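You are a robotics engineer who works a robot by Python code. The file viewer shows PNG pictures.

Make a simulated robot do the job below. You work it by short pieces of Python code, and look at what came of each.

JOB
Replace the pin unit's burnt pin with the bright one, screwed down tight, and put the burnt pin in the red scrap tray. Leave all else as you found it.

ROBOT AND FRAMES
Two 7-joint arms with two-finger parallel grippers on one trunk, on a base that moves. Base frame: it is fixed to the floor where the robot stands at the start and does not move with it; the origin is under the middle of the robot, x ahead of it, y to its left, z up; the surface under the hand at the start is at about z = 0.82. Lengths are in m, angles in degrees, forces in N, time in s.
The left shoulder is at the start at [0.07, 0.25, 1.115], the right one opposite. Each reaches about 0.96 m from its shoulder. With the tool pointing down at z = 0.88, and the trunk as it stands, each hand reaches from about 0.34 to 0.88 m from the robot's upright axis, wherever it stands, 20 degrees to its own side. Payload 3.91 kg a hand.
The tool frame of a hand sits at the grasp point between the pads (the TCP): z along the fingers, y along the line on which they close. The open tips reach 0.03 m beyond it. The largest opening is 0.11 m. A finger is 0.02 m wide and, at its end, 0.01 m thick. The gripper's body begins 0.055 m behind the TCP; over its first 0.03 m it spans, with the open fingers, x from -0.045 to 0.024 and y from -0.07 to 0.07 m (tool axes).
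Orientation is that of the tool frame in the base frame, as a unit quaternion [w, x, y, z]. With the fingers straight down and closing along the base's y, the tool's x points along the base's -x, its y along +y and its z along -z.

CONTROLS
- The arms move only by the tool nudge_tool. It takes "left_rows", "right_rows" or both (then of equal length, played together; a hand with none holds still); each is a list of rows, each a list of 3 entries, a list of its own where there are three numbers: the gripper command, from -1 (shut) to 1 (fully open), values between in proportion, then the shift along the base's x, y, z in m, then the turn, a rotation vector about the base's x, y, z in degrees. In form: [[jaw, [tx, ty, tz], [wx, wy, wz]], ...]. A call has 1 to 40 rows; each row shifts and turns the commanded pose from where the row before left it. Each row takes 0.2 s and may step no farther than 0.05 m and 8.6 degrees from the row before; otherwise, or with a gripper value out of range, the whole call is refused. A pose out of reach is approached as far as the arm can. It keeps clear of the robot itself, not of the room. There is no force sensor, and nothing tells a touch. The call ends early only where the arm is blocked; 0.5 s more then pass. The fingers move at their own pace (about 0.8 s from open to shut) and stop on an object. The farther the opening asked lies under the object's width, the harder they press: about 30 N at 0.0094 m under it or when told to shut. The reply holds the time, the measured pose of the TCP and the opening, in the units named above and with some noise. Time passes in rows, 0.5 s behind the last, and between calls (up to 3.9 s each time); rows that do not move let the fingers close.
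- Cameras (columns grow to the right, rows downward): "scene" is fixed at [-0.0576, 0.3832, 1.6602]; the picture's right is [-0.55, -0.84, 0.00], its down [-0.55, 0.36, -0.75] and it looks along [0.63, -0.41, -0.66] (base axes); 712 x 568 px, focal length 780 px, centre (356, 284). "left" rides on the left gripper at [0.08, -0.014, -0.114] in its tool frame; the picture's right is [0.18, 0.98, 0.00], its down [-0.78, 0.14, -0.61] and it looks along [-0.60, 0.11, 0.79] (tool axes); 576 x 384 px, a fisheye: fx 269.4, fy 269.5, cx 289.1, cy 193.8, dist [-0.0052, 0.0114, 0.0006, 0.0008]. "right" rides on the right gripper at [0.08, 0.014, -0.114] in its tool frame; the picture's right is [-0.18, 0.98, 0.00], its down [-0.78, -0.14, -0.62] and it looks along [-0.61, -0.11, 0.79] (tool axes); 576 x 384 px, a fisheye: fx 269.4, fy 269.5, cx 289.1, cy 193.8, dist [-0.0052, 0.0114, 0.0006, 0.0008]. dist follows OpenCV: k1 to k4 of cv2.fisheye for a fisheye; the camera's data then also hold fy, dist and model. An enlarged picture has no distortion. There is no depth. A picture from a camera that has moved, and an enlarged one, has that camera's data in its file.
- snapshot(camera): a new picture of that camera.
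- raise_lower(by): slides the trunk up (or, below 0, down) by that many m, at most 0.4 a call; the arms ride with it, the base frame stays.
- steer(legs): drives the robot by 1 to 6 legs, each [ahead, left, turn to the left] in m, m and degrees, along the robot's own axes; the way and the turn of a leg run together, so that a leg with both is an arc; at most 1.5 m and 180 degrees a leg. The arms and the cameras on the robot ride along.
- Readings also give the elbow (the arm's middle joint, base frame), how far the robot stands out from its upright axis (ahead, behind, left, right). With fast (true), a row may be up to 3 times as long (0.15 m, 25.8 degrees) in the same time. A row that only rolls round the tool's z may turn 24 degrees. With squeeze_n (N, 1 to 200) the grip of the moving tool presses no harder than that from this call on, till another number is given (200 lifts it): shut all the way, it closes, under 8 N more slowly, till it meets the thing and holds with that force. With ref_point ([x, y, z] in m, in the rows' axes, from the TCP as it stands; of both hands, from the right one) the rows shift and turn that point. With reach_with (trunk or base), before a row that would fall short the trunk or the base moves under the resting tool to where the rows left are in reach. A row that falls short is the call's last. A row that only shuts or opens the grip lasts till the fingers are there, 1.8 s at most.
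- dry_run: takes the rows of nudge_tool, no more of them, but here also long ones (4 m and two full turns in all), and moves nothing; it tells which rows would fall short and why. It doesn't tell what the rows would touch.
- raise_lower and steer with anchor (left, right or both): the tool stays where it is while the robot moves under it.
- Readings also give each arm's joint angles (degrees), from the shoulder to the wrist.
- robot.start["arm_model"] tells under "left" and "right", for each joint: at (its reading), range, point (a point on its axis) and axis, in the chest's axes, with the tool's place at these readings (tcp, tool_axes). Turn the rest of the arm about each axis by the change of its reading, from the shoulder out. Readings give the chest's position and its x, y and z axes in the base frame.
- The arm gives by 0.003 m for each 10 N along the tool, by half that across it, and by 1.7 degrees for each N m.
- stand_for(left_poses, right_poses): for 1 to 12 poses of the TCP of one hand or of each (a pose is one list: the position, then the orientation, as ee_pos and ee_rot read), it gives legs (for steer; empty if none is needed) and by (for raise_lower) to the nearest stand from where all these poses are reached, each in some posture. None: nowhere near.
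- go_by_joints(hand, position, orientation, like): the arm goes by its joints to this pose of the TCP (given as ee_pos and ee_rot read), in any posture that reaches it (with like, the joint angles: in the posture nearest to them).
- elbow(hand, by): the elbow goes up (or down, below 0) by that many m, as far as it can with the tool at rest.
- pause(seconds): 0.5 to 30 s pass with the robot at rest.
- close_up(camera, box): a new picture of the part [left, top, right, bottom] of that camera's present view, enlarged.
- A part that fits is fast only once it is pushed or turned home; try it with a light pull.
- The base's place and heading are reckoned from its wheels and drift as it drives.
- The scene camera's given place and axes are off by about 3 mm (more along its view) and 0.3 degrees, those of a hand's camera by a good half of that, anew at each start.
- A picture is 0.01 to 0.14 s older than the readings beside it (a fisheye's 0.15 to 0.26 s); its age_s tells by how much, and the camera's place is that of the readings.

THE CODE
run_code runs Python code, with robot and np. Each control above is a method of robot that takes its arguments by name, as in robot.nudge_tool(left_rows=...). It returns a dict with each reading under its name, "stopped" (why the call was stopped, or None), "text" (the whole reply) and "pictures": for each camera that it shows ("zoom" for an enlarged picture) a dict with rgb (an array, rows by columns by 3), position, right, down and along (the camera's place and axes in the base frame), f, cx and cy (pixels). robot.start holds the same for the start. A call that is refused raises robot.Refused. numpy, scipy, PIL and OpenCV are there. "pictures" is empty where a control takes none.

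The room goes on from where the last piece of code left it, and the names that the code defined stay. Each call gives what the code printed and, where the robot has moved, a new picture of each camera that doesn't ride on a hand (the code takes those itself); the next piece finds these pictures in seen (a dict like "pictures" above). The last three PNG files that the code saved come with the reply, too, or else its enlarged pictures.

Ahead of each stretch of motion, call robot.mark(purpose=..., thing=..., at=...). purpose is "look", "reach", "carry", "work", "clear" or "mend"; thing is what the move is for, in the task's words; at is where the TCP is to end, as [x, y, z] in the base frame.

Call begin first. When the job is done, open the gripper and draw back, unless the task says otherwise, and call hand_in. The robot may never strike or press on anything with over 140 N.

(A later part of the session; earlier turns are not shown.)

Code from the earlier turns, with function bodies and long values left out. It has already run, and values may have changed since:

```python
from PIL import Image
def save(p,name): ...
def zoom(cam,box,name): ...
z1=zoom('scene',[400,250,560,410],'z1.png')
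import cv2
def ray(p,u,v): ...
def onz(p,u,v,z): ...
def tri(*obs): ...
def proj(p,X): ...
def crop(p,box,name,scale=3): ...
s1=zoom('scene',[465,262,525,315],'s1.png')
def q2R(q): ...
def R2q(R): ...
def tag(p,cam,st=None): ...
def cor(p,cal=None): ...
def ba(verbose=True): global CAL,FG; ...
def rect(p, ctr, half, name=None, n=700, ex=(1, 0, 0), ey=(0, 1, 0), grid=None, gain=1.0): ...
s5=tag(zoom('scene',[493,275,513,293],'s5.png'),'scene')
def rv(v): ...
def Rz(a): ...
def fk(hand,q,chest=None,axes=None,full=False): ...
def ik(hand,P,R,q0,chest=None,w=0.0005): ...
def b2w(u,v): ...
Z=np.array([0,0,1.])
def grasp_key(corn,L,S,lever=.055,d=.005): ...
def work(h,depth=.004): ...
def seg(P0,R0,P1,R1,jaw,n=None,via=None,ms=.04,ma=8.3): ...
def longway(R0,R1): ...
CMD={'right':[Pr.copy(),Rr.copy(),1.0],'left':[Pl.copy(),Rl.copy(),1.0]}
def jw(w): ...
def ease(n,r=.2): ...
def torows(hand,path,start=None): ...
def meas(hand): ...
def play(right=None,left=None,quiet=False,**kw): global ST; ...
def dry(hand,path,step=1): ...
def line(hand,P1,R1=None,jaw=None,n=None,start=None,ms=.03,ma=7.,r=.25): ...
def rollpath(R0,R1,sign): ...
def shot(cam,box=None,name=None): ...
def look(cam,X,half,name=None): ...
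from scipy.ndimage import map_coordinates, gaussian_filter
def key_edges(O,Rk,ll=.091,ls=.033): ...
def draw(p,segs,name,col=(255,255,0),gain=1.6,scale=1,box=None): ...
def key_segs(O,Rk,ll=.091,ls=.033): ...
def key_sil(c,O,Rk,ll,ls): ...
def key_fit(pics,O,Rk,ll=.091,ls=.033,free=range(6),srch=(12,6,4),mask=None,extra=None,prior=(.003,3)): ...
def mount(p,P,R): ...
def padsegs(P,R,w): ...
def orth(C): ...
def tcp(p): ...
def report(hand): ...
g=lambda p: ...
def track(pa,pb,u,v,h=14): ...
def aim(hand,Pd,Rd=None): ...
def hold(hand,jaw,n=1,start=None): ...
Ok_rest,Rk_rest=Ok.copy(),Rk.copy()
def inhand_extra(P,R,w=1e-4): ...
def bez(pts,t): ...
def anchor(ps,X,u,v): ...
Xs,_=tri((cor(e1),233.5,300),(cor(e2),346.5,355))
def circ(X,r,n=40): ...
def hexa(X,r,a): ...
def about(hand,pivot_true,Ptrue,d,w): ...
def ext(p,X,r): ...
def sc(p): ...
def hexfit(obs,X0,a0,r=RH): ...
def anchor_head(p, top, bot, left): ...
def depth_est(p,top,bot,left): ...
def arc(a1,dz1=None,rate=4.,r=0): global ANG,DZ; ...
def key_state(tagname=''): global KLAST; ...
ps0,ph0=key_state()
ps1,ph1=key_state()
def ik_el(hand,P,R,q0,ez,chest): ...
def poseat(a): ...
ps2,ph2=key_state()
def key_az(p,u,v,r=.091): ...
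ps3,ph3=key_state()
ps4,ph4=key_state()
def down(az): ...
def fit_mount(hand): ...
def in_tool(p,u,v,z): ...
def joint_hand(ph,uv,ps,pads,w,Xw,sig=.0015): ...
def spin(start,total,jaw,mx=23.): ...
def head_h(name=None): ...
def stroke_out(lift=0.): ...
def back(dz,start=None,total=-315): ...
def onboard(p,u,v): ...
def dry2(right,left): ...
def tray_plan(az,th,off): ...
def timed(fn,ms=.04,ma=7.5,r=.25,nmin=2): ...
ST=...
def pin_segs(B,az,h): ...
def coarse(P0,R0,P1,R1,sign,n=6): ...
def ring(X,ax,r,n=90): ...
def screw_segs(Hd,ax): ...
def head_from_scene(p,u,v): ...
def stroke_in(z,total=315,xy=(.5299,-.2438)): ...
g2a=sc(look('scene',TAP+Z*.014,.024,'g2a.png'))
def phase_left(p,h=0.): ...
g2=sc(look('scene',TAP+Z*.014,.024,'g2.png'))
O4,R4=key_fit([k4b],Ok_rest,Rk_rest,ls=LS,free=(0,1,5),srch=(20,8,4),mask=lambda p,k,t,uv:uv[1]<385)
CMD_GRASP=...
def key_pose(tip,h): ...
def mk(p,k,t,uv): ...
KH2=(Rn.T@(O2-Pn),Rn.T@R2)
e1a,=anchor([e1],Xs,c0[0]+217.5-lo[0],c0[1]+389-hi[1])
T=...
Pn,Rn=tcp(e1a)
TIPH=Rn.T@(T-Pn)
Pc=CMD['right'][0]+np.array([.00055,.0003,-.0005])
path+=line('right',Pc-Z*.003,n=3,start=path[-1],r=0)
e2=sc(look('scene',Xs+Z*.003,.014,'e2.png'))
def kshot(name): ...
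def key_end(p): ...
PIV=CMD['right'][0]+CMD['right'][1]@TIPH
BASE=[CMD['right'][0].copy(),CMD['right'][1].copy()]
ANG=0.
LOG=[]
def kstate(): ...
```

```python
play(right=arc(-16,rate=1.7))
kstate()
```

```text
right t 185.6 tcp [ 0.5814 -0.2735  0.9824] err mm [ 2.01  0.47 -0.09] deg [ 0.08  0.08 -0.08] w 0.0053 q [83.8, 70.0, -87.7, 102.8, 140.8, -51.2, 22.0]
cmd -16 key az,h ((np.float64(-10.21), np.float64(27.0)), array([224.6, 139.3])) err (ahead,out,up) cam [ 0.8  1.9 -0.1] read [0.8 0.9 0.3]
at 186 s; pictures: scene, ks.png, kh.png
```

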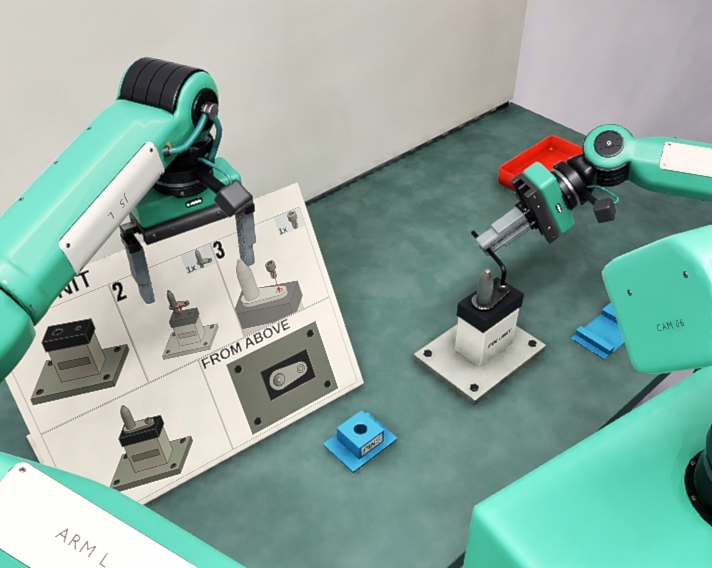

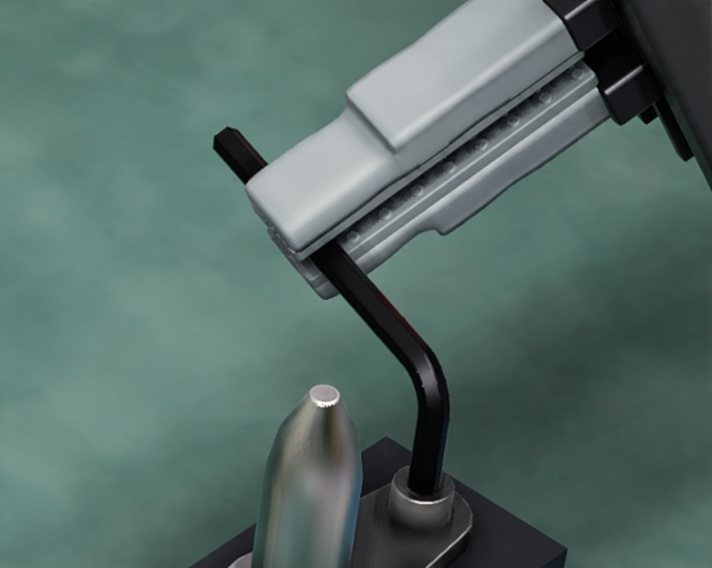

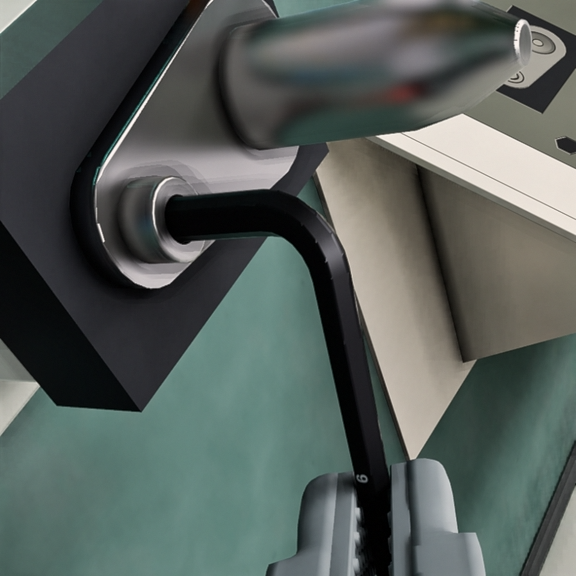

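```python
def lag(): return LOG[-1][1][0][0]-(4.56+ANG)
for a in(-24,-32,-40,-48):
    r=play(right=arc(a,rate=2.7),quiet=True); kstate(); print('   lag',round(lag(),2),ST['right_grip_width'],ST['right_joint angles'])
    if r['stopped'] or lag()>2.5: break
```

```text
cmd -24 key az,h ((np.float64(-17.55), np.float64(27.3)), array([272.8, 127.9])) err (ahead,out,up) cam [ 1.6  1.7 -0.9] read [1.4 0.5 0.2]
   lag 1.89 0.0053 [84.3, 73.4, -88.7, 107.8, 136.3, -43.4, 29.2]
cmd -32 key az,h ((np.float64(-25.22), np.float64(27.4)), array([325.7, 120.7])) err (ahead,out,up) cam [ 2.5  1.5 -0.4] read [1.3 0.8 1.2]
   lag 2.22 0.0053 [85.5, 76.6, -90.5, 112.7, 129.1, -35.9, 39.2]
cmd -40 key az,h ((np.float64(-33.15), np.float64(27.4)), array([382.1, 118.6])) err (ahead,out,up) cam [ 3.9  0.6 -0.3] read [2.3 0.8 0.2]
   lag 2.29 0.0054 [87.4, 79.3, -93.2, 117.6, 117.3, -29.0, 53.9]
Traceback (most recent call last):
  File "code105", line 4, in <module>
    r=play(right=arc(a,rate=2.7),quiet=True); kstate(); print('   lag',round(lag(),2),ST['right_grip_width'],ST['right_joint angles'])
                                              ~~~~~~^^
  File "code102", line 17, in kstate
    k=key_end(ps); LOG.append((ANG,k,ps,ph))
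  File "code102", line 9, in key_end
    i=min(ids,key=lambda i:st[i,0]); v,u=np.nonzero(lab==i); pts=np.c_[u,v].astype(float)
ValueError: min() iterable argument is empty
at 190 s; pictures: scene, ks.png, kh.png
```

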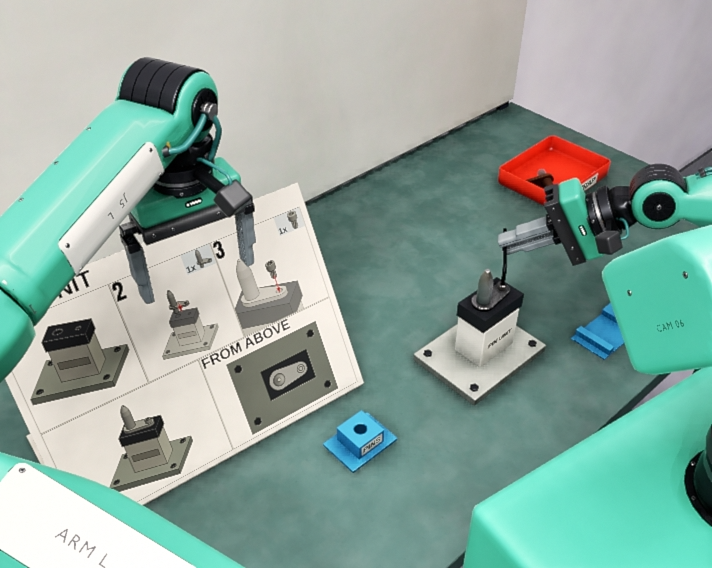

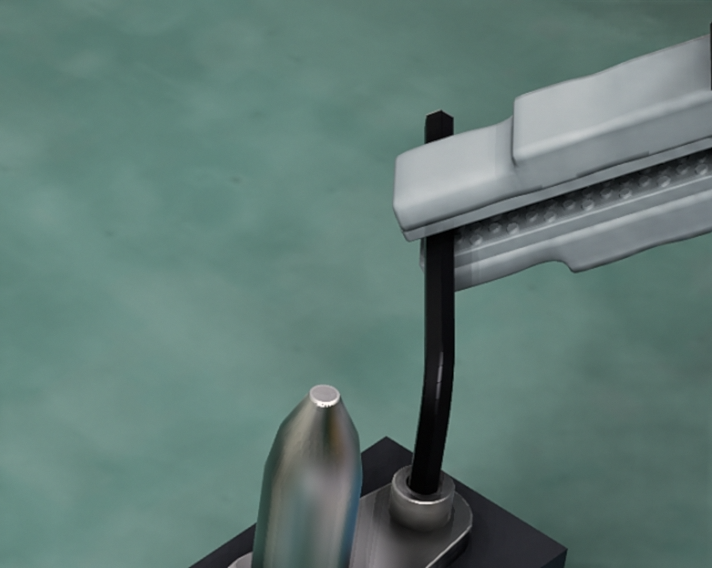

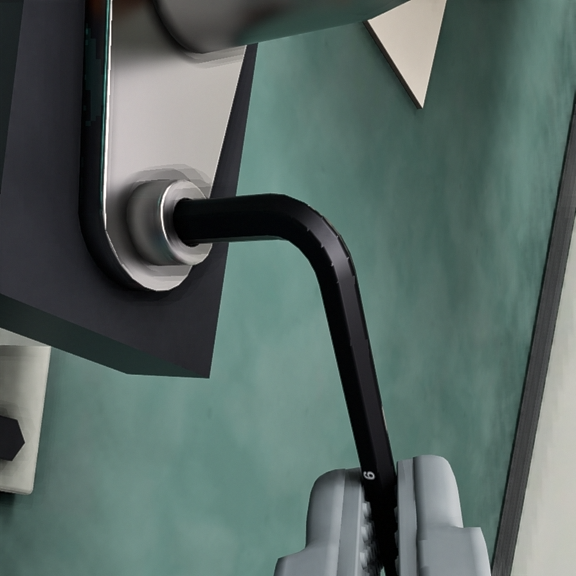

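```python
ps=kshot('ks.png'); print(ANG,key_az(ps,439.5,121),'lag',key_az(ps,439.5,121)[0]-(4.56+ANG)); report('right')
now=tag(zoom('scene',[493,275,513,293],'now.png'),'scene'); print({k:now[k] for k in('f','cx','cy')},{k:s5[k] for k in('f','cx','cy')},{k:e2[k] for k in('f','cx','cy')})
def rim(p):
    # mean brightness profile across the head's front rim and across the block's far corner, in picture rows
    c=cor(sc(p)) if np.allclose(p['position'],z1['position']) else cor(p); G=g(p).astype(float)
    t=np.radians(np.linspace(105,160,30)); hs=np.arange(-.0015,.0015,.00002)
    pr_=np.array([map_coordinates(G,proj(c,Xs+Z*(h-.0002)+.0063*np.stack([np.cos(t),np.sin(t),0*t],1)).T[::-1],order=3).mean() for h in hs])
    w=np.clip(pr_-(pr_.max()-.35*(pr_.max()-pr_.min())),0,None); return round((w@hs)/w.sum()*1000,3)
print('rim original',rim(s5),rim(s1),'finger-tight',rim(e2),'now',rim(now))
a=np.asarray(s5['rgb'])[200:420,240:470]; b=np.asarray(now['rgb'])[200:420,240:470]
Image.fromarray(cv2.resize(np.hstack([a,b]).astype('uint8'),None,fx=2.5,fy=2.5,interpolation=cv2.INTER_CUBIC)).save('a.png')
```

```text
-48 (np.float64(-41.07), np.float64(27.4)) lag 2.3699999999999974
right t 189.5 tcp [ 0.5594 -0.2948  0.9819] err mm [ 4.57  1.53 -0.6 ] deg [-0.16 -0.37  0.1 ] w 0.0054 q [89.6, 81.4, -95.8, 122.2, 99.1, -24.9, 74.9]
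{'f': 12484.5, 'cx': -1996.0, 'cy': 284.0} {'f': 12484.5, 'cx': -1996.0, 'cy': 284.0} {'f': 12484.5, 'cx': -1996.0, 'cy': 308.0}
rim original 0.044 0.134 finger-tight -0.015 now -0.016
at 190 s; pictures: ks.png, now.png, a.png
```

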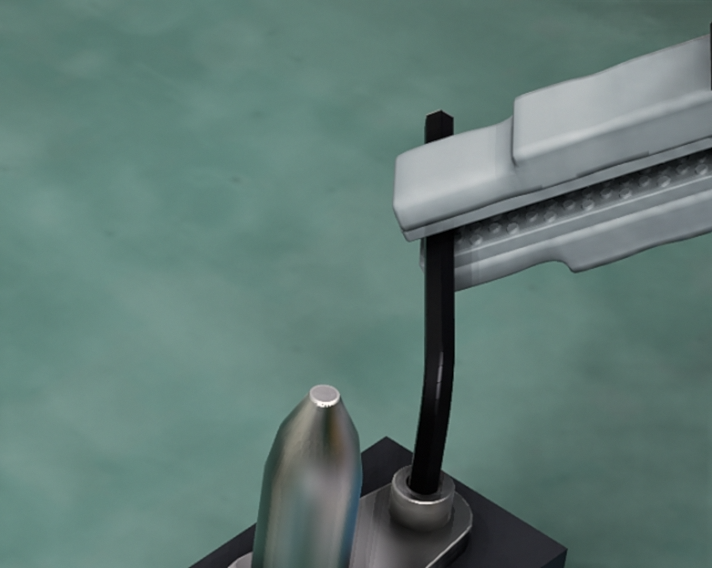

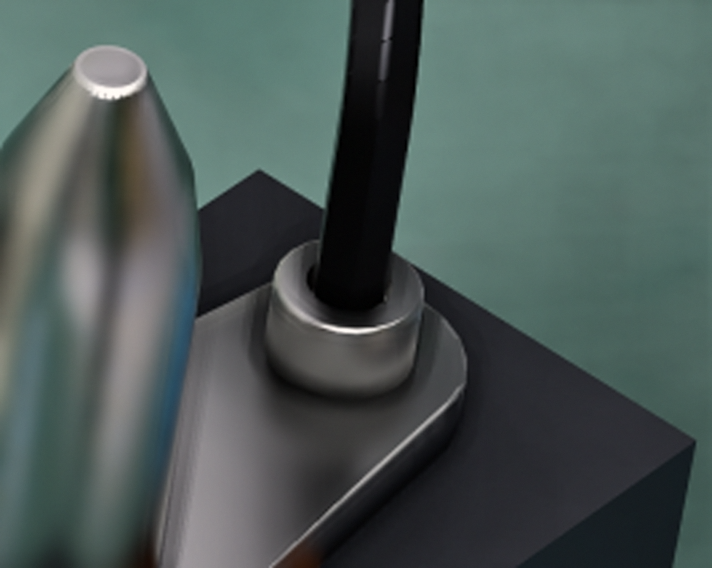

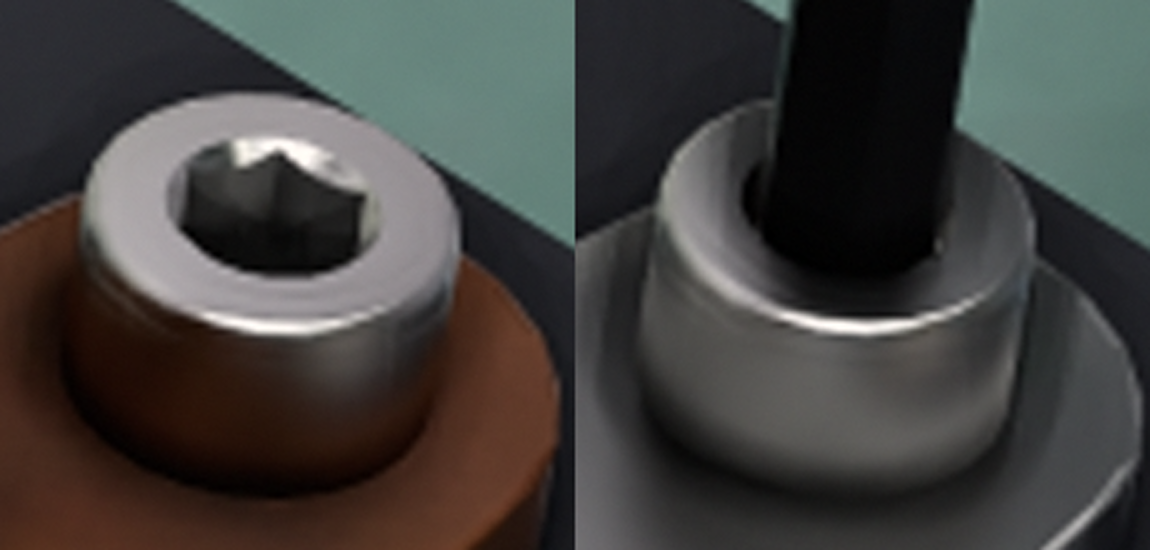

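```python
e1=look('right',Xs+Z*.001,.009,'e1.png')
A=np.mean([np.asarray(look('right',Xs+Z*.001,.009)['rgb']).astype(float) for _ in range(4)],0)
Image.fromarray((255*np.clip(A/160,0,1)**(1/2.2)).astype('uint8')).resize((1000,1000),Image.BICUBIC).save('a.png')
ims=[]
for a,k,ps,ph in LOG:
    u,v=proj(cor(ph),Xs).astype(int); im=np.asarray(ph['rgb'])[max(0,v-60):v+60,max(0,u-70):u+50]
    ims.append(cv2.resize((255*np.clip(im/200,0,1)**(1/1.8)).astype('uint8'),(330,330),interpolation=cv2.INTER_CUBIC))
ims.append(np.zeros_like(ims[0])); Image.fromarray(np.vstack([np.hstack(ims[:4]),np.hstack(ims[4:8])])).save('b.png')
```

```text
at 190 s; pictures: e1.png, a.png, b.png
```

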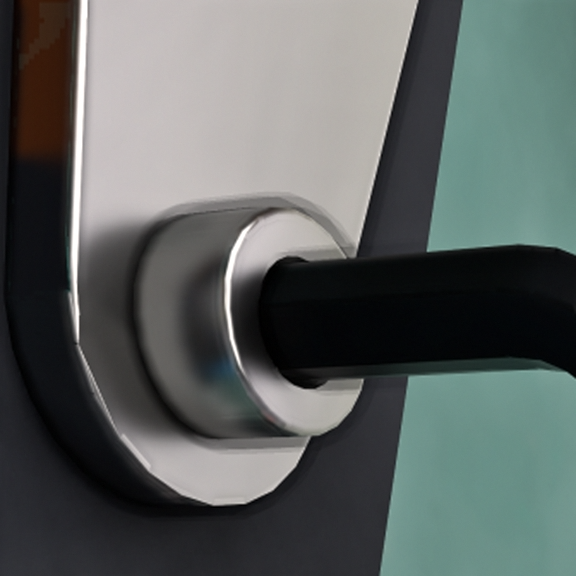

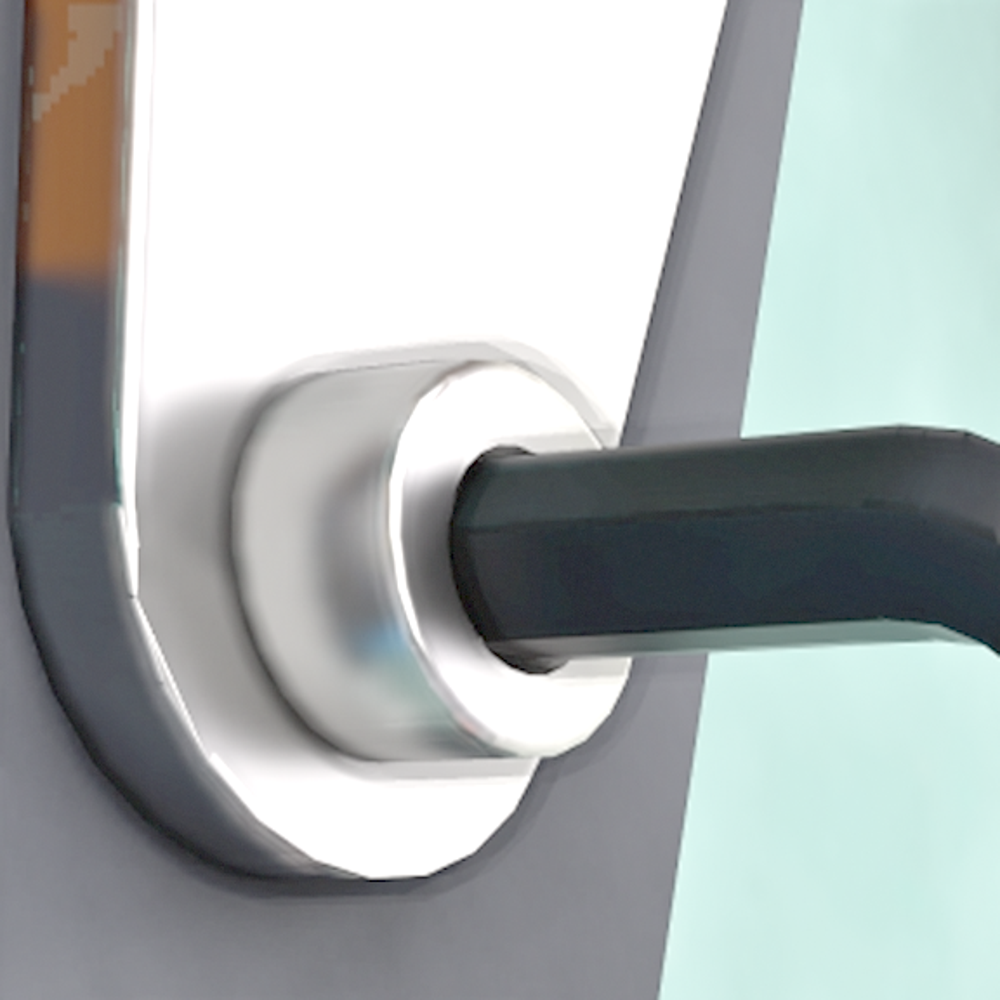

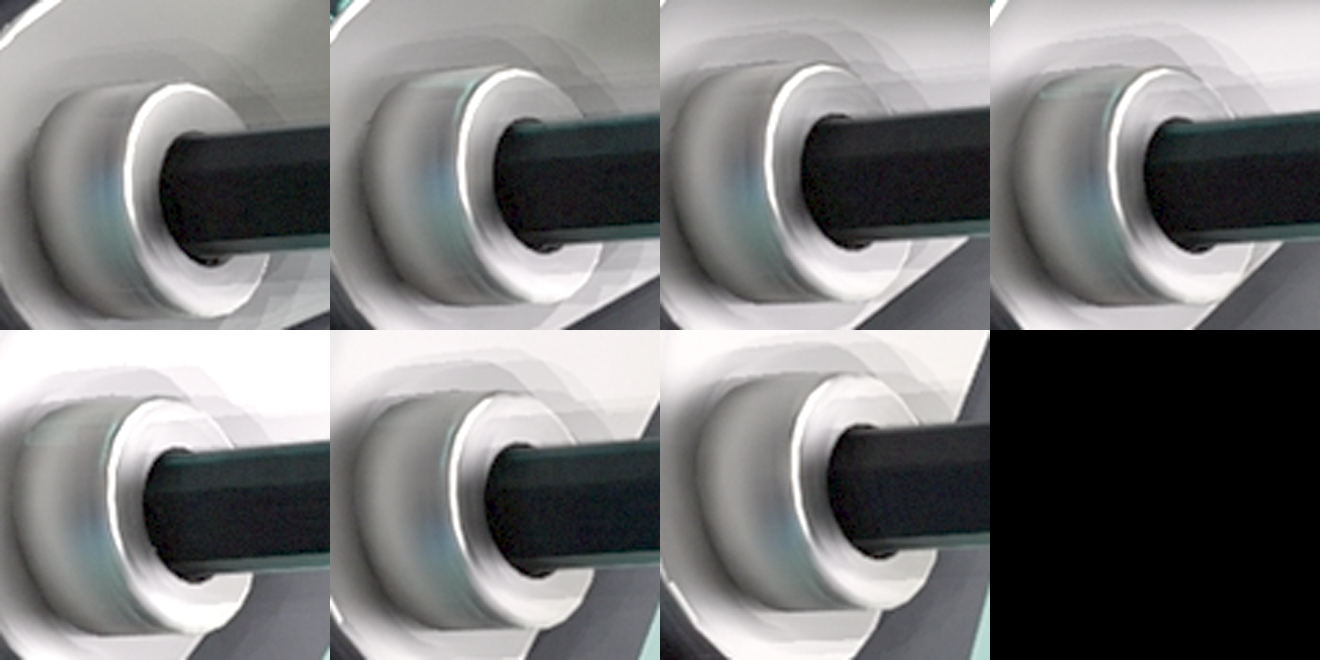

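```python
def edge_h(p):
    # silhouette of the head's far left rim against the dark block
    c=cor(p); G=g(p).astype(float); t=np.radians(np.linspace(5,35,16)); hs=np.arange(-.0012,.0012,.00002)
    pr_=np.array([map_coordinates(G,proj(c,Xs+Z*(h-.0002)+.0064*np.stack([np.cos(t),np.sin(t),0*t],1)).T[::-1],order=3).mean() for h in hs])
    d=np.clip(-np.gradient(pr_),0,None); d=np.clip(d-.4*d.max(),0,None); return round((d@hs)/d.sum()*1000,3)
print('loosen',[(a,rim(p),edge_h(p)) for a,p in zip((0,8,17,27,39),(ps0,ps1,ps2,ps3,ps4))])
print('tighten',[(a,rim(ps_),edge_h(ps_)) for a,k,ps_,ph in LOG],rim(ps),edge_h(ps))
c=CMD['right']; hd=c[1][:,2]*[1,1,0]; hd/=np.linalg.norm(hd); print((meas('right')[0]-c[0])@hd*1000)
a0=ANG; dry('right',arc(-90,rate=3)); ANG=a0
```

```text
loosen [(0, np.float64(0.078), np.float64(0.153)), (8, np.float64(0.08), np.float64(0.086)), (17, np.float64(0.068), np.float64(0.086)), (27, np.float64(0.075), np.float64(0.155)), (39, np.float64(0.084), np.float64(0.138))]
tighten [(0.0, np.float64(0.037), np.float64(0.037)), (-6, np.float64(0.039), np.float64(0.022)), (-11, np.float64(0.039), np.float64(0.046)), (-16, np.float64(0.032), np.float64(0.092)), (-24, np.float64(0.038), np.float64(0.013)), (-32, np.float64(0.032), np.float64(0.039)), (-40, np.float64(0.041), np.float64(0.012))] 0.041 0.012
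3.619030109624099
every row is in reach
at 190 s; pictures: scene
```

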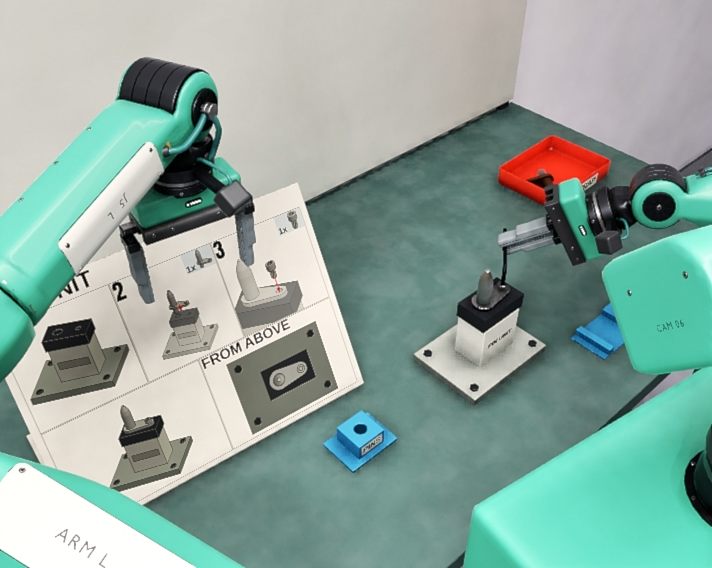

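```python
def rim2(p,h0):
    c=cor(p); G=g(p).astype(float); t=np.radians(np.linspace(110,150,30)); hs=h0+np.arange(-.001,.001,.00002)
    pr_=np.array([map_coordinates(G,proj(c,Xs+Z*(h-.0002)+.0063*np.stack([np.cos(t),np.sin(t),0*t],1)).T[::-1],order=3).mean() for h in hs])
    w=np.clip(pr_-(pr_.max()-.25*(pr_.max()-pr_.min())),0,None); return round((w@hs)/w.sum()*1000,3)
a,b=rim2(g2a,.002),rim2(g2,0.); print(a,b,'turn to the seat',(a-b)/1.25*360,'of about 602 made by the fingers')
def key_end(p):
    G=np.asarray(p['rgb']).astype(float).max(2); m=(gaussian_filter(G,1)<62); u0,v0=proj(cor(p),Xs+Z*.0275+Rz(7+ANG)@[.088,0,0]).astype(int)
    mm=np.zeros_like(m); mm[max(0,v0-45):v0+22,max(0,u0-60):u0+45]=m[max(0,v0-45):v0+22,max(0,u0-60):u0+45]
    v,u=np.nonzero(mm); pts=np.c_[u,v].astype(float)
    uv=proj(cor(p),np.array([Xs+Z*.028,Xs+Z*.028+Rz(7+ANG)@[.091,0,0]])); d=uv[1]-uv[0]; d/=np.linalg.norm(d); s=pts@d
    e=pts[s>s.max()-22].mean(0)+d*3; return key_az(p,*e),e.round(1)
def kshot(name): return sc(look('scene',Xs+Z*.022+Rz(5+ANG)@np.array([.04,0,0]),.062,name))
kstate(); print(lag())
```

```text
2.087 -0.025 turn to the seat 608.256 of about 602 made by the fingers
cmd -48 key az,h ((np.float64(-40.92), np.float64(27.6)), array([350.5, 118. ])) err (ahead,out,up) cam [ 4.2  2.3 -0.6] read [3.6 1.4 0.6]
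2.519999999999996
at 190 s; pictures: ks.png, kh.png
```

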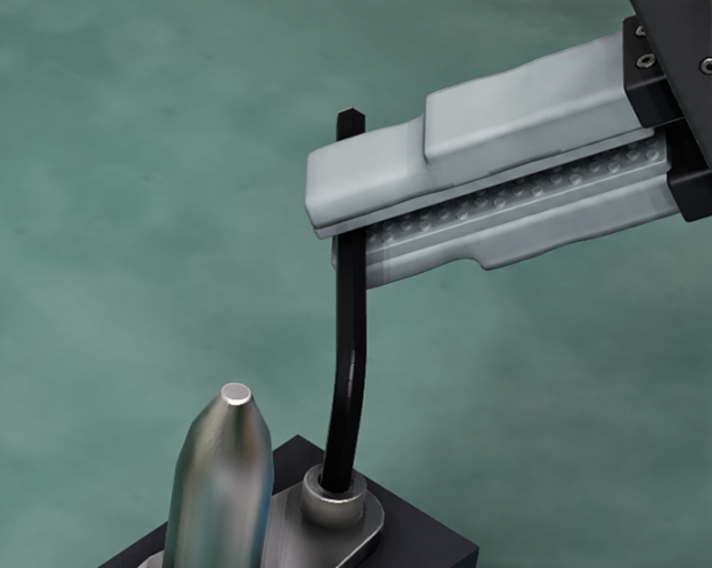

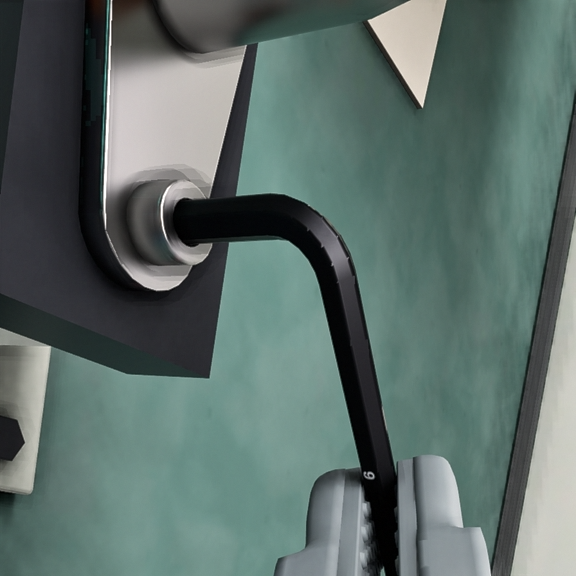

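```python
robot.mark(purpose='work',thing='screw: tighten with the hex key',at=(PIV+Rz(-72)@(BASE[0]-PIV)).tolist())
for a in(-56,-64,-72):
    l0=lag(); r=play(right=arc(a,rate=2.7),quiet=True); kstate(); print('   lag',round(lag(),2),ST['right_grip_width'],ST['right_joint angles'])
    if r['stopped'] or lag()>4.5 or lag()<l0-.8: break
```

```text
cmd -56 key az,h ((np.float64(-48.86), np.float64(27.8)), array([382.2, 120.2])) err (ahead,out,up) cam [ 4.7  2.  -0.3] read [1.4 1.  0.8]
   lag 2.58 0.0054 [89.6, 83.0, -96.3, 126.9, 75.2, -24.3, 101.5]
cmd -64 key az,h ((np.float64(-56.54), np.float64(28.4)), array([412.2, 123.4])) err (ahead,out,up) cam [4.2 1.8 0.3] read [ 2.6  0.7 -0.6]
   lag 2.9 0.0054 [87.3, 83.7, -94.3, 131.4, 52.9, -28.9, 126.4]
cmd -72 key az,h ((np.float64(-64.27), np.float64(28.8)), array([441.4, 129.8])) err (ahead,out,up) cam [4.4 1.7 0.5] read [1.6 0.3 0.9]
   lag 3.17 0.0054 [85.3, 83.5, -92.5, 135.3, 39.3, -36.7, 143.0]
at 192 s; pictures: scene, ks.png, kh.png
```

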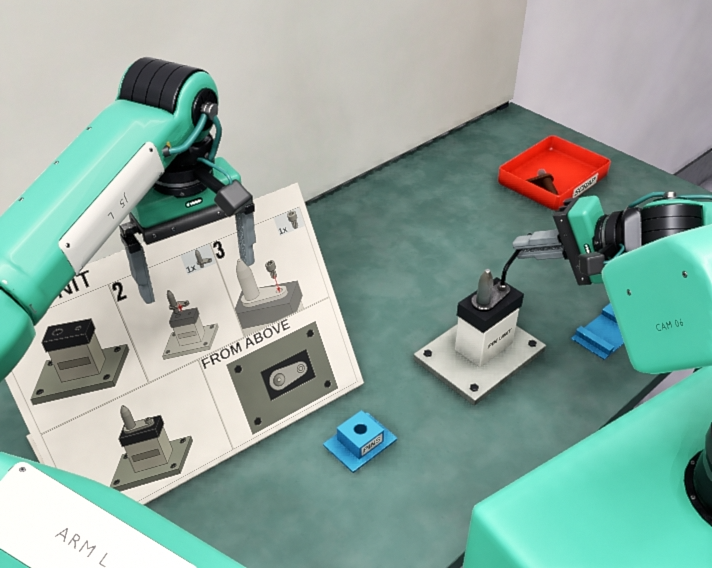

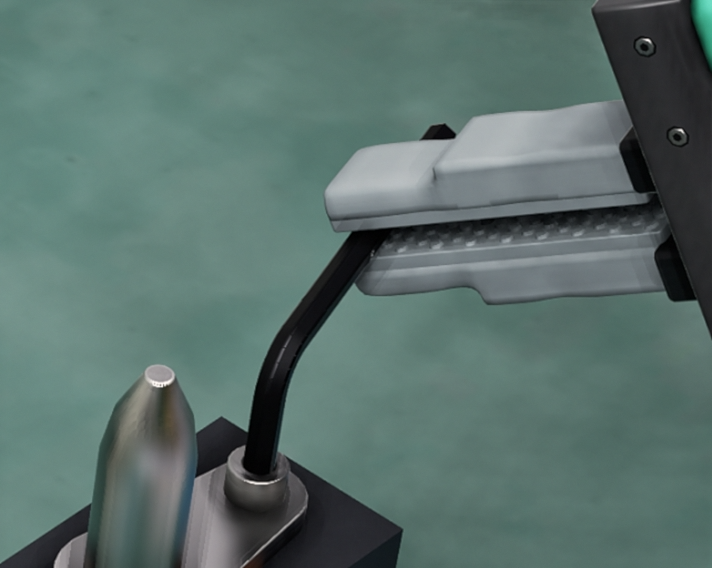

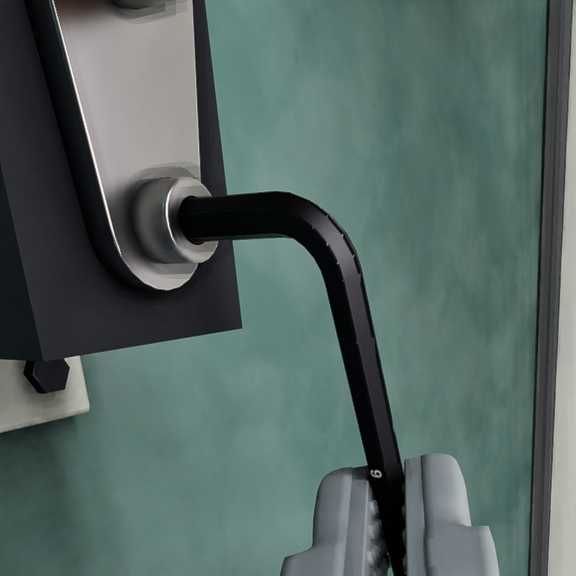

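```python
path=arc(-66.5,rate=2.8); path+=line('right',path[-1][0]+Z*.016,path[-1][1],n=4,start=path[-1],r=.3)
robot.mark(purpose='clear',thing='hex key out of the screw',at=path[-1][0].tolist())
play(right=path)
e1=look('right',Xs+Z*.004,.015,'e1.png')
e2=sc(look('scene',Xs+Z*.003,.014,'e2.png'))
print('rim',rim(e2))
rect(e2,Xs,.008,'a.png',gain=1.5)
```

```text
right t 194.0 tcp [ 0.539  -0.3016  0.9978] err mm [ 2.7   0.32 -0.7 ] deg [ 0.13  0.04 -0.06] w 0.0053 q [87.7, 84.1, -91.8, 132.9, 53.5, -32.8, 129.3]
rim 0.006
at 194 s; pictures: scene, e1.png, e2.png, a.png
```

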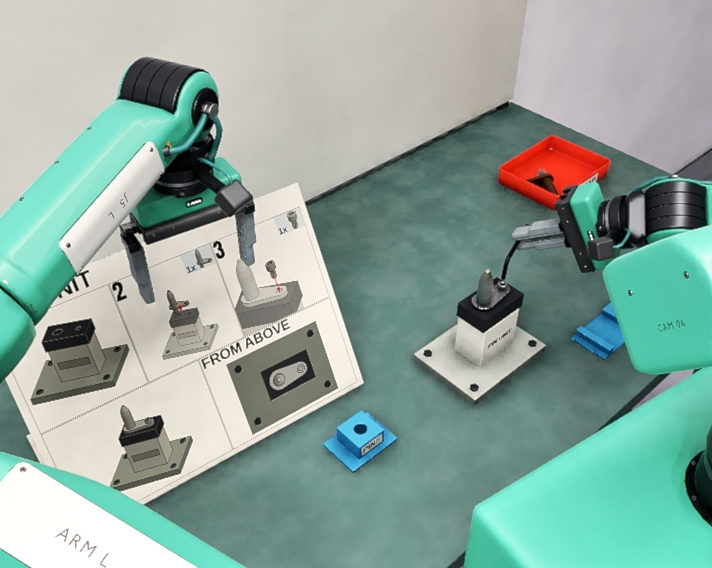

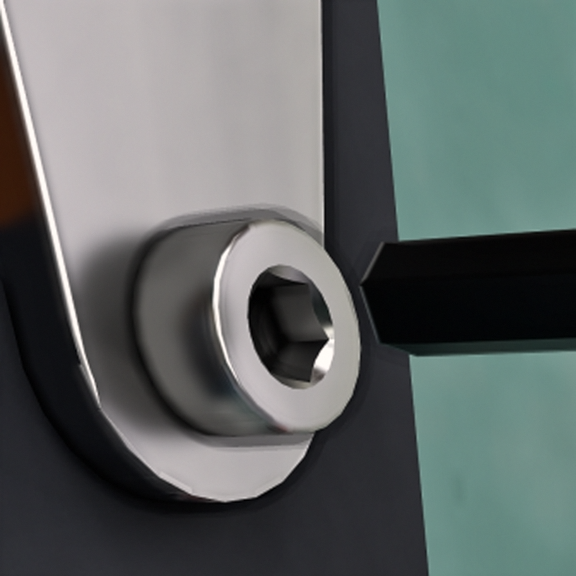

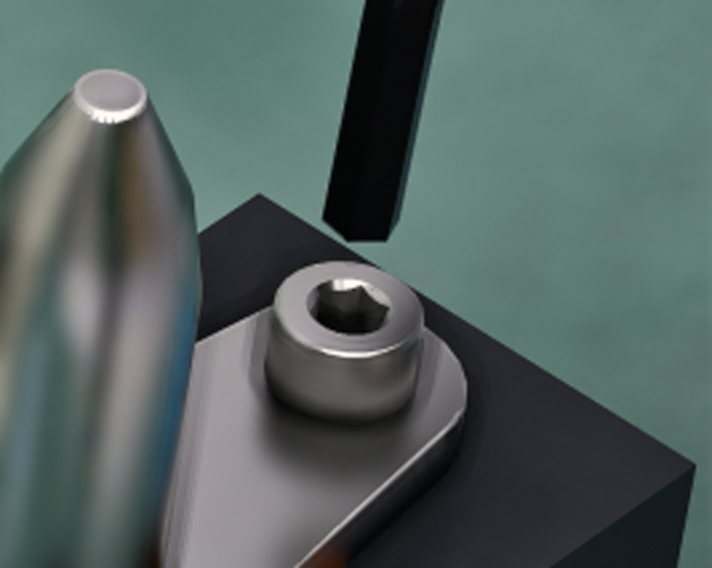

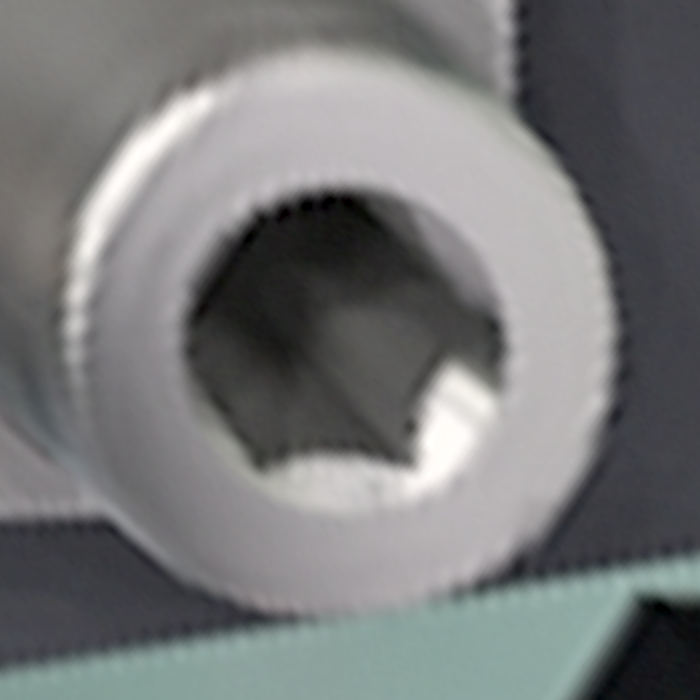

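```python
P0,R0,_=CMD['right']; Pe=CMD_GRASP[0]+np.array([0,-.001,.0015]); Re=CMD_GRASP[1]
f,a=rollpath(R0,Re,-1); print(a)
path=timed(lambda t:(bez([P0,P0+[0,-.03,.04],Pe+[.06,0,.15],Pe+[0,0,.12],Pe+Z*.02],t),f(np.clip(t*1.1-.03,0,1)),-1),ms=.03)
path+=line('right',Pe,Re,n=4,start=path[-1],r=0)
for p,r,j in path[::3]+path[-1:]:
    O=p+r@KH2[0]; K=r@KH2[1]; print(p,'corner',O,'tip',O+K[:,1]*.033,'end',O+K[:,0]*.091,'cam',p+r@[.08,.014,-.114])
t=robot.dry_run(right_rows=torows('right',path))['text']; print(len(path),t)
```

```text
-169.46174318765398
[ 0.536  -0.3064  1.0036] corner [ 0.5274 -0.2468  0.9898] tip [ 0.5276 -0.2477  0.9568] end [ 0.5717 -0.3263  0.9922] cam [ 0.4159 -0.2805  1.0707]
[ 0.5337 -0.3162  1.0108] corner [ 0.5203 -0.2615  0.9855] tip [ 0.5228 -0.2684  0.9533] end [ 0.5719 -0.3338  1.0051] cam [ 0.4075 -0.2917  1.0661]
[ 0.5264 -0.3332  1.0159] corner [ 0.507  -0.291   0.9752] tip [ 0.5138 -0.3059  0.9466] end [ 0.5673 -0.3444  1.0175] cam [ 0.3928 -0.3182  1.0549]
[ 0.5128 -0.3534  1.014 ] corner [ 0.4898 -0.3316  0.961 ] tip [ 0.5029 -0.3525  0.9391] end [ 0.5547 -0.3535  1.0209] cam [ 0.3755 -0.3591  1.0405]
[ 0.4956 -0.3714  1.005 ] corner [ 0.4736 -0.3728  0.9473] tip [ 0.4934 -0.3953  0.9334] end [ 0.5354 -0.3587  1.0126] cam [ 0.3615 -0.4037  1.0286]
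[ 0.4768 -0.3853  0.9895] corner [ 0.461  -0.409   0.9347] tip [ 0.4871 -0.4282  0.9282] end [ 0.5112 -0.3607  0.9933] cam [ 0.354  -0.4449  1.0207]
[ 0.4586 -0.3945  0.9675] corner [ 0.4541 -0.4356  0.9216] tip [ 0.4848 -0.4475  0.9205] end [ 0.4844 -0.361   0.9639] cam [ 0.3555 -0.4762  1.0153]
[ 0.444  -0.3991  0.9386] corner [ 0.4541 -0.4499  0.9049] tip [ 0.487  -0.452   0.9061] end [ 0.4589 -0.3615  0.9259] cam [ 0.3669 -0.493   1.0082]
[ 0.4366 -0.4004  0.9108] corner [ 0.4593 -0.4526  0.8868] tip [ 0.4917 -0.4465  0.8875] end [ 0.4425 -0.3633  0.891 ] cam [ 0.3827 -0.4954  0.9983]
[ 0.4341 -0.4005  0.8787] corner [ 0.46   -0.4523  0.8571] tip [ 0.492  -0.4441  0.8574] end [ 0.4375 -0.3641  0.8572] cam [ 0.3864 -0.4946  0.9708]
[ 0.4341 -0.4005  0.8637] corner [ 0.46   -0.4523  0.8421] tip [ 0.492  -0.4441  0.8424] end [ 0.4375 -0.3641  0.8422] cam [ 0.3864 -0.4946  0.9558]
[ 0.4341 -0.4005  0.8587] corner [ 0.46   -0.4523  0.8371] tip [ 0.492  -0.4441  0.8374] end [ 0.4375 -0.3641  0.8372] cam [ 0.3864 -0.4946  0.9508]
32 every row is in reach
at 194 s; pictures: scene
```

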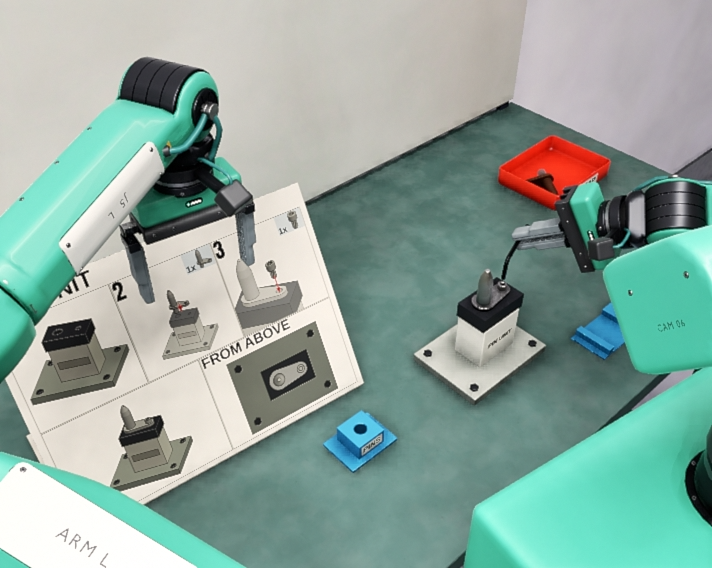

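```python
robot.mark(purpose='carry',thing='hex key onto its rest',at=Pe.tolist())
play(right=path)
c3=look('right',O4+R4[:,0]*.03+R4[:,1]*.01,.05,'c3.png')
k6=sc(shot('scene',[580,305,630,355],'k6.png'))
```

```text
right t 200.6 tcp [ 0.4352 -0.4     0.8585] err mm [ 1.18  0.51 -0.16] deg [ 0.12  0.   -0.06] w 0.0053 q [78.2, 94.4, -94.8, 135.5, 60.8, -52.0, -54.1]
at 201 s; pictures: scene, c3.png, k6.png
```

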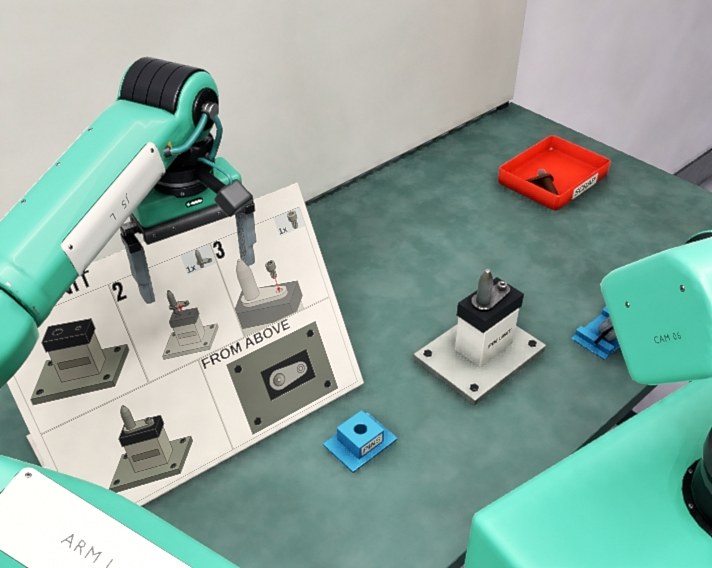

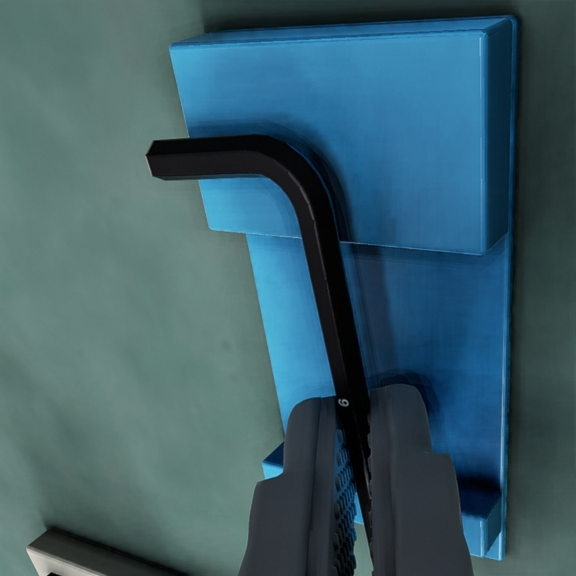

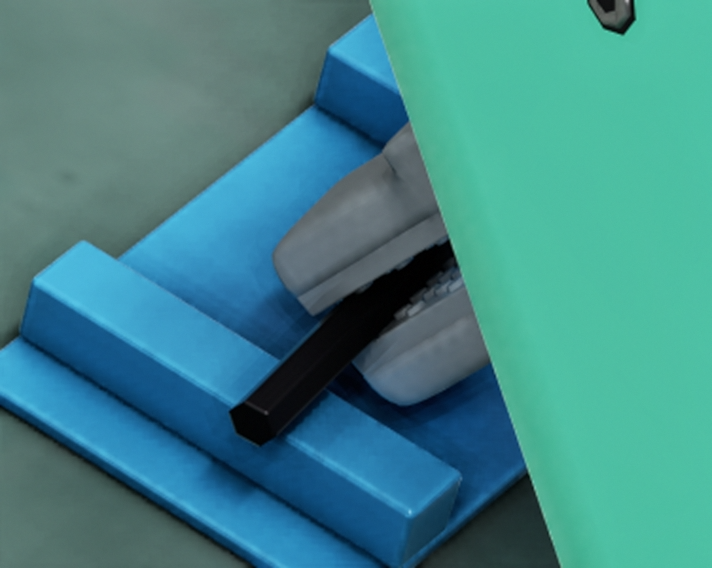

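```python
Pc=CMD['right'][0]+np.array([-.0005,0,-.0022]); Rc=CMD['right'][1]
path=line('right',Pc,n=2,r=0); path+=hold('right',-1,1,path[-1])+hold('right',jw(.012),1,path[-1])
play(right=path,quiet=True)
Pe=np.array([.42,-.41,1.04])
path=timed(lambda s:(bez([Pc,Pc-Rc[:,2]*.05,Pe-Z*.06,Pe],s),Rc,jw(.012+.098*np.clip((s-.3)/.5,0,1))),ms=.03,r=.35)
t=robot.dry_run(right_rows=torows('right',path))['text']; print(t)
if 'every row' in t:
    robot.mark(purpose='clear',thing='hex key on its rest',at=Pe.tolist())
    play(right=path)
fk1=look('right',Ok_rest+Rk_rest[:,0]*.04+Rk_rest[:,1]*.01,.07,'fk1.png')
fu=shot('scene',[400,250,560,410],'fu.png')
ft=shot('scene',[480,110,630,230],'ft.png')
```

```text
every row is in reach
right t 203.9 tcp [ 0.422  -0.4117  1.0388] err mm [ 1.96 -1.71 -1.17] deg [-0.06  0.1  -0.16] w 0.11 q [88.4, 97.3, -70.1, 136.0, 90.0, -75.4, -63.7]
at 204 s; pictures: scene, fk1.png, fu.png, ft.png
```

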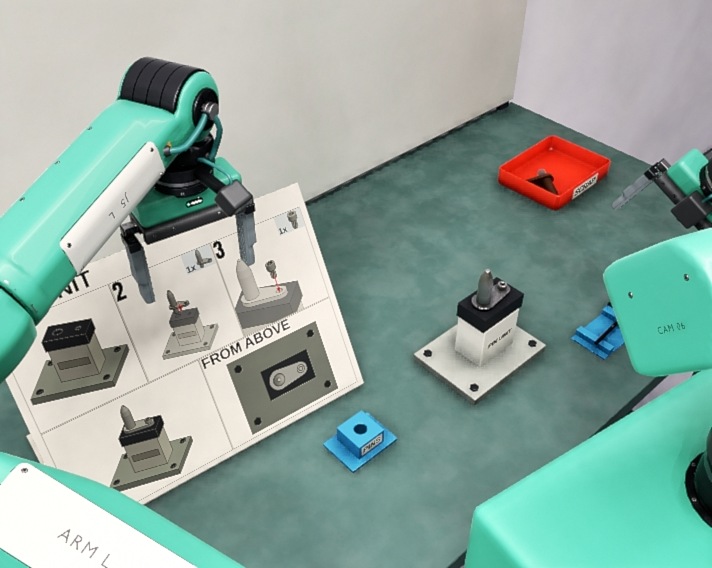

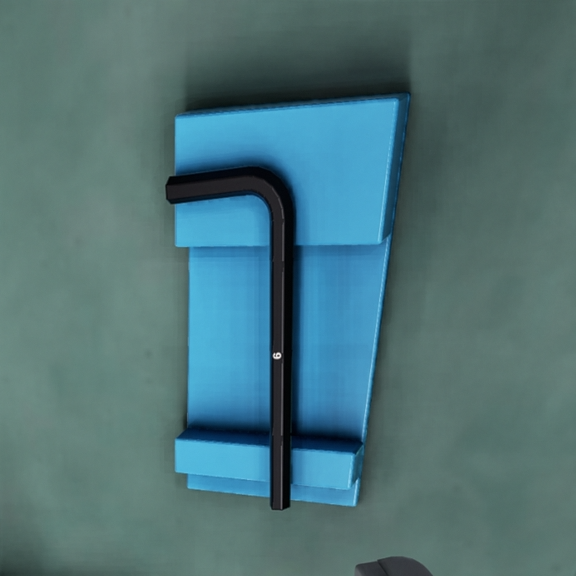

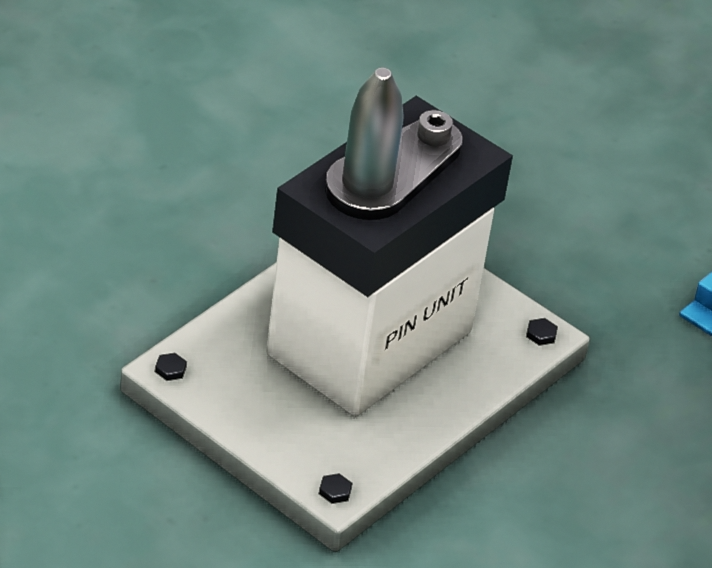

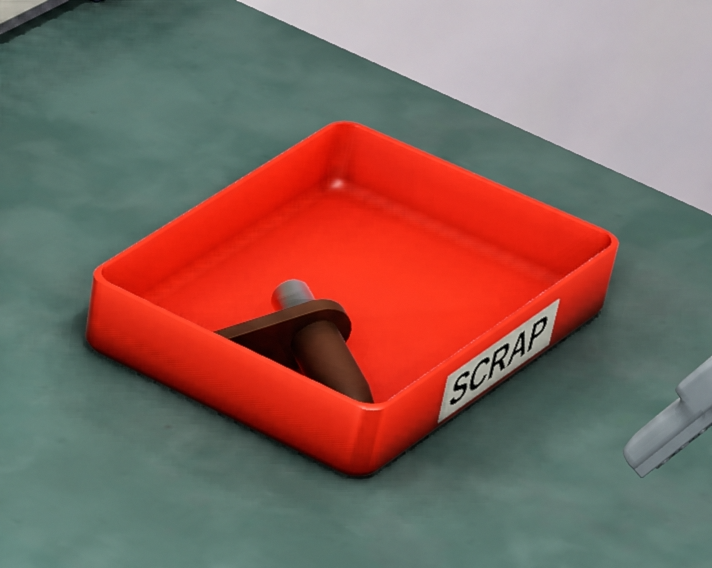

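Request:
hand_in()

```text
Handed in.
```

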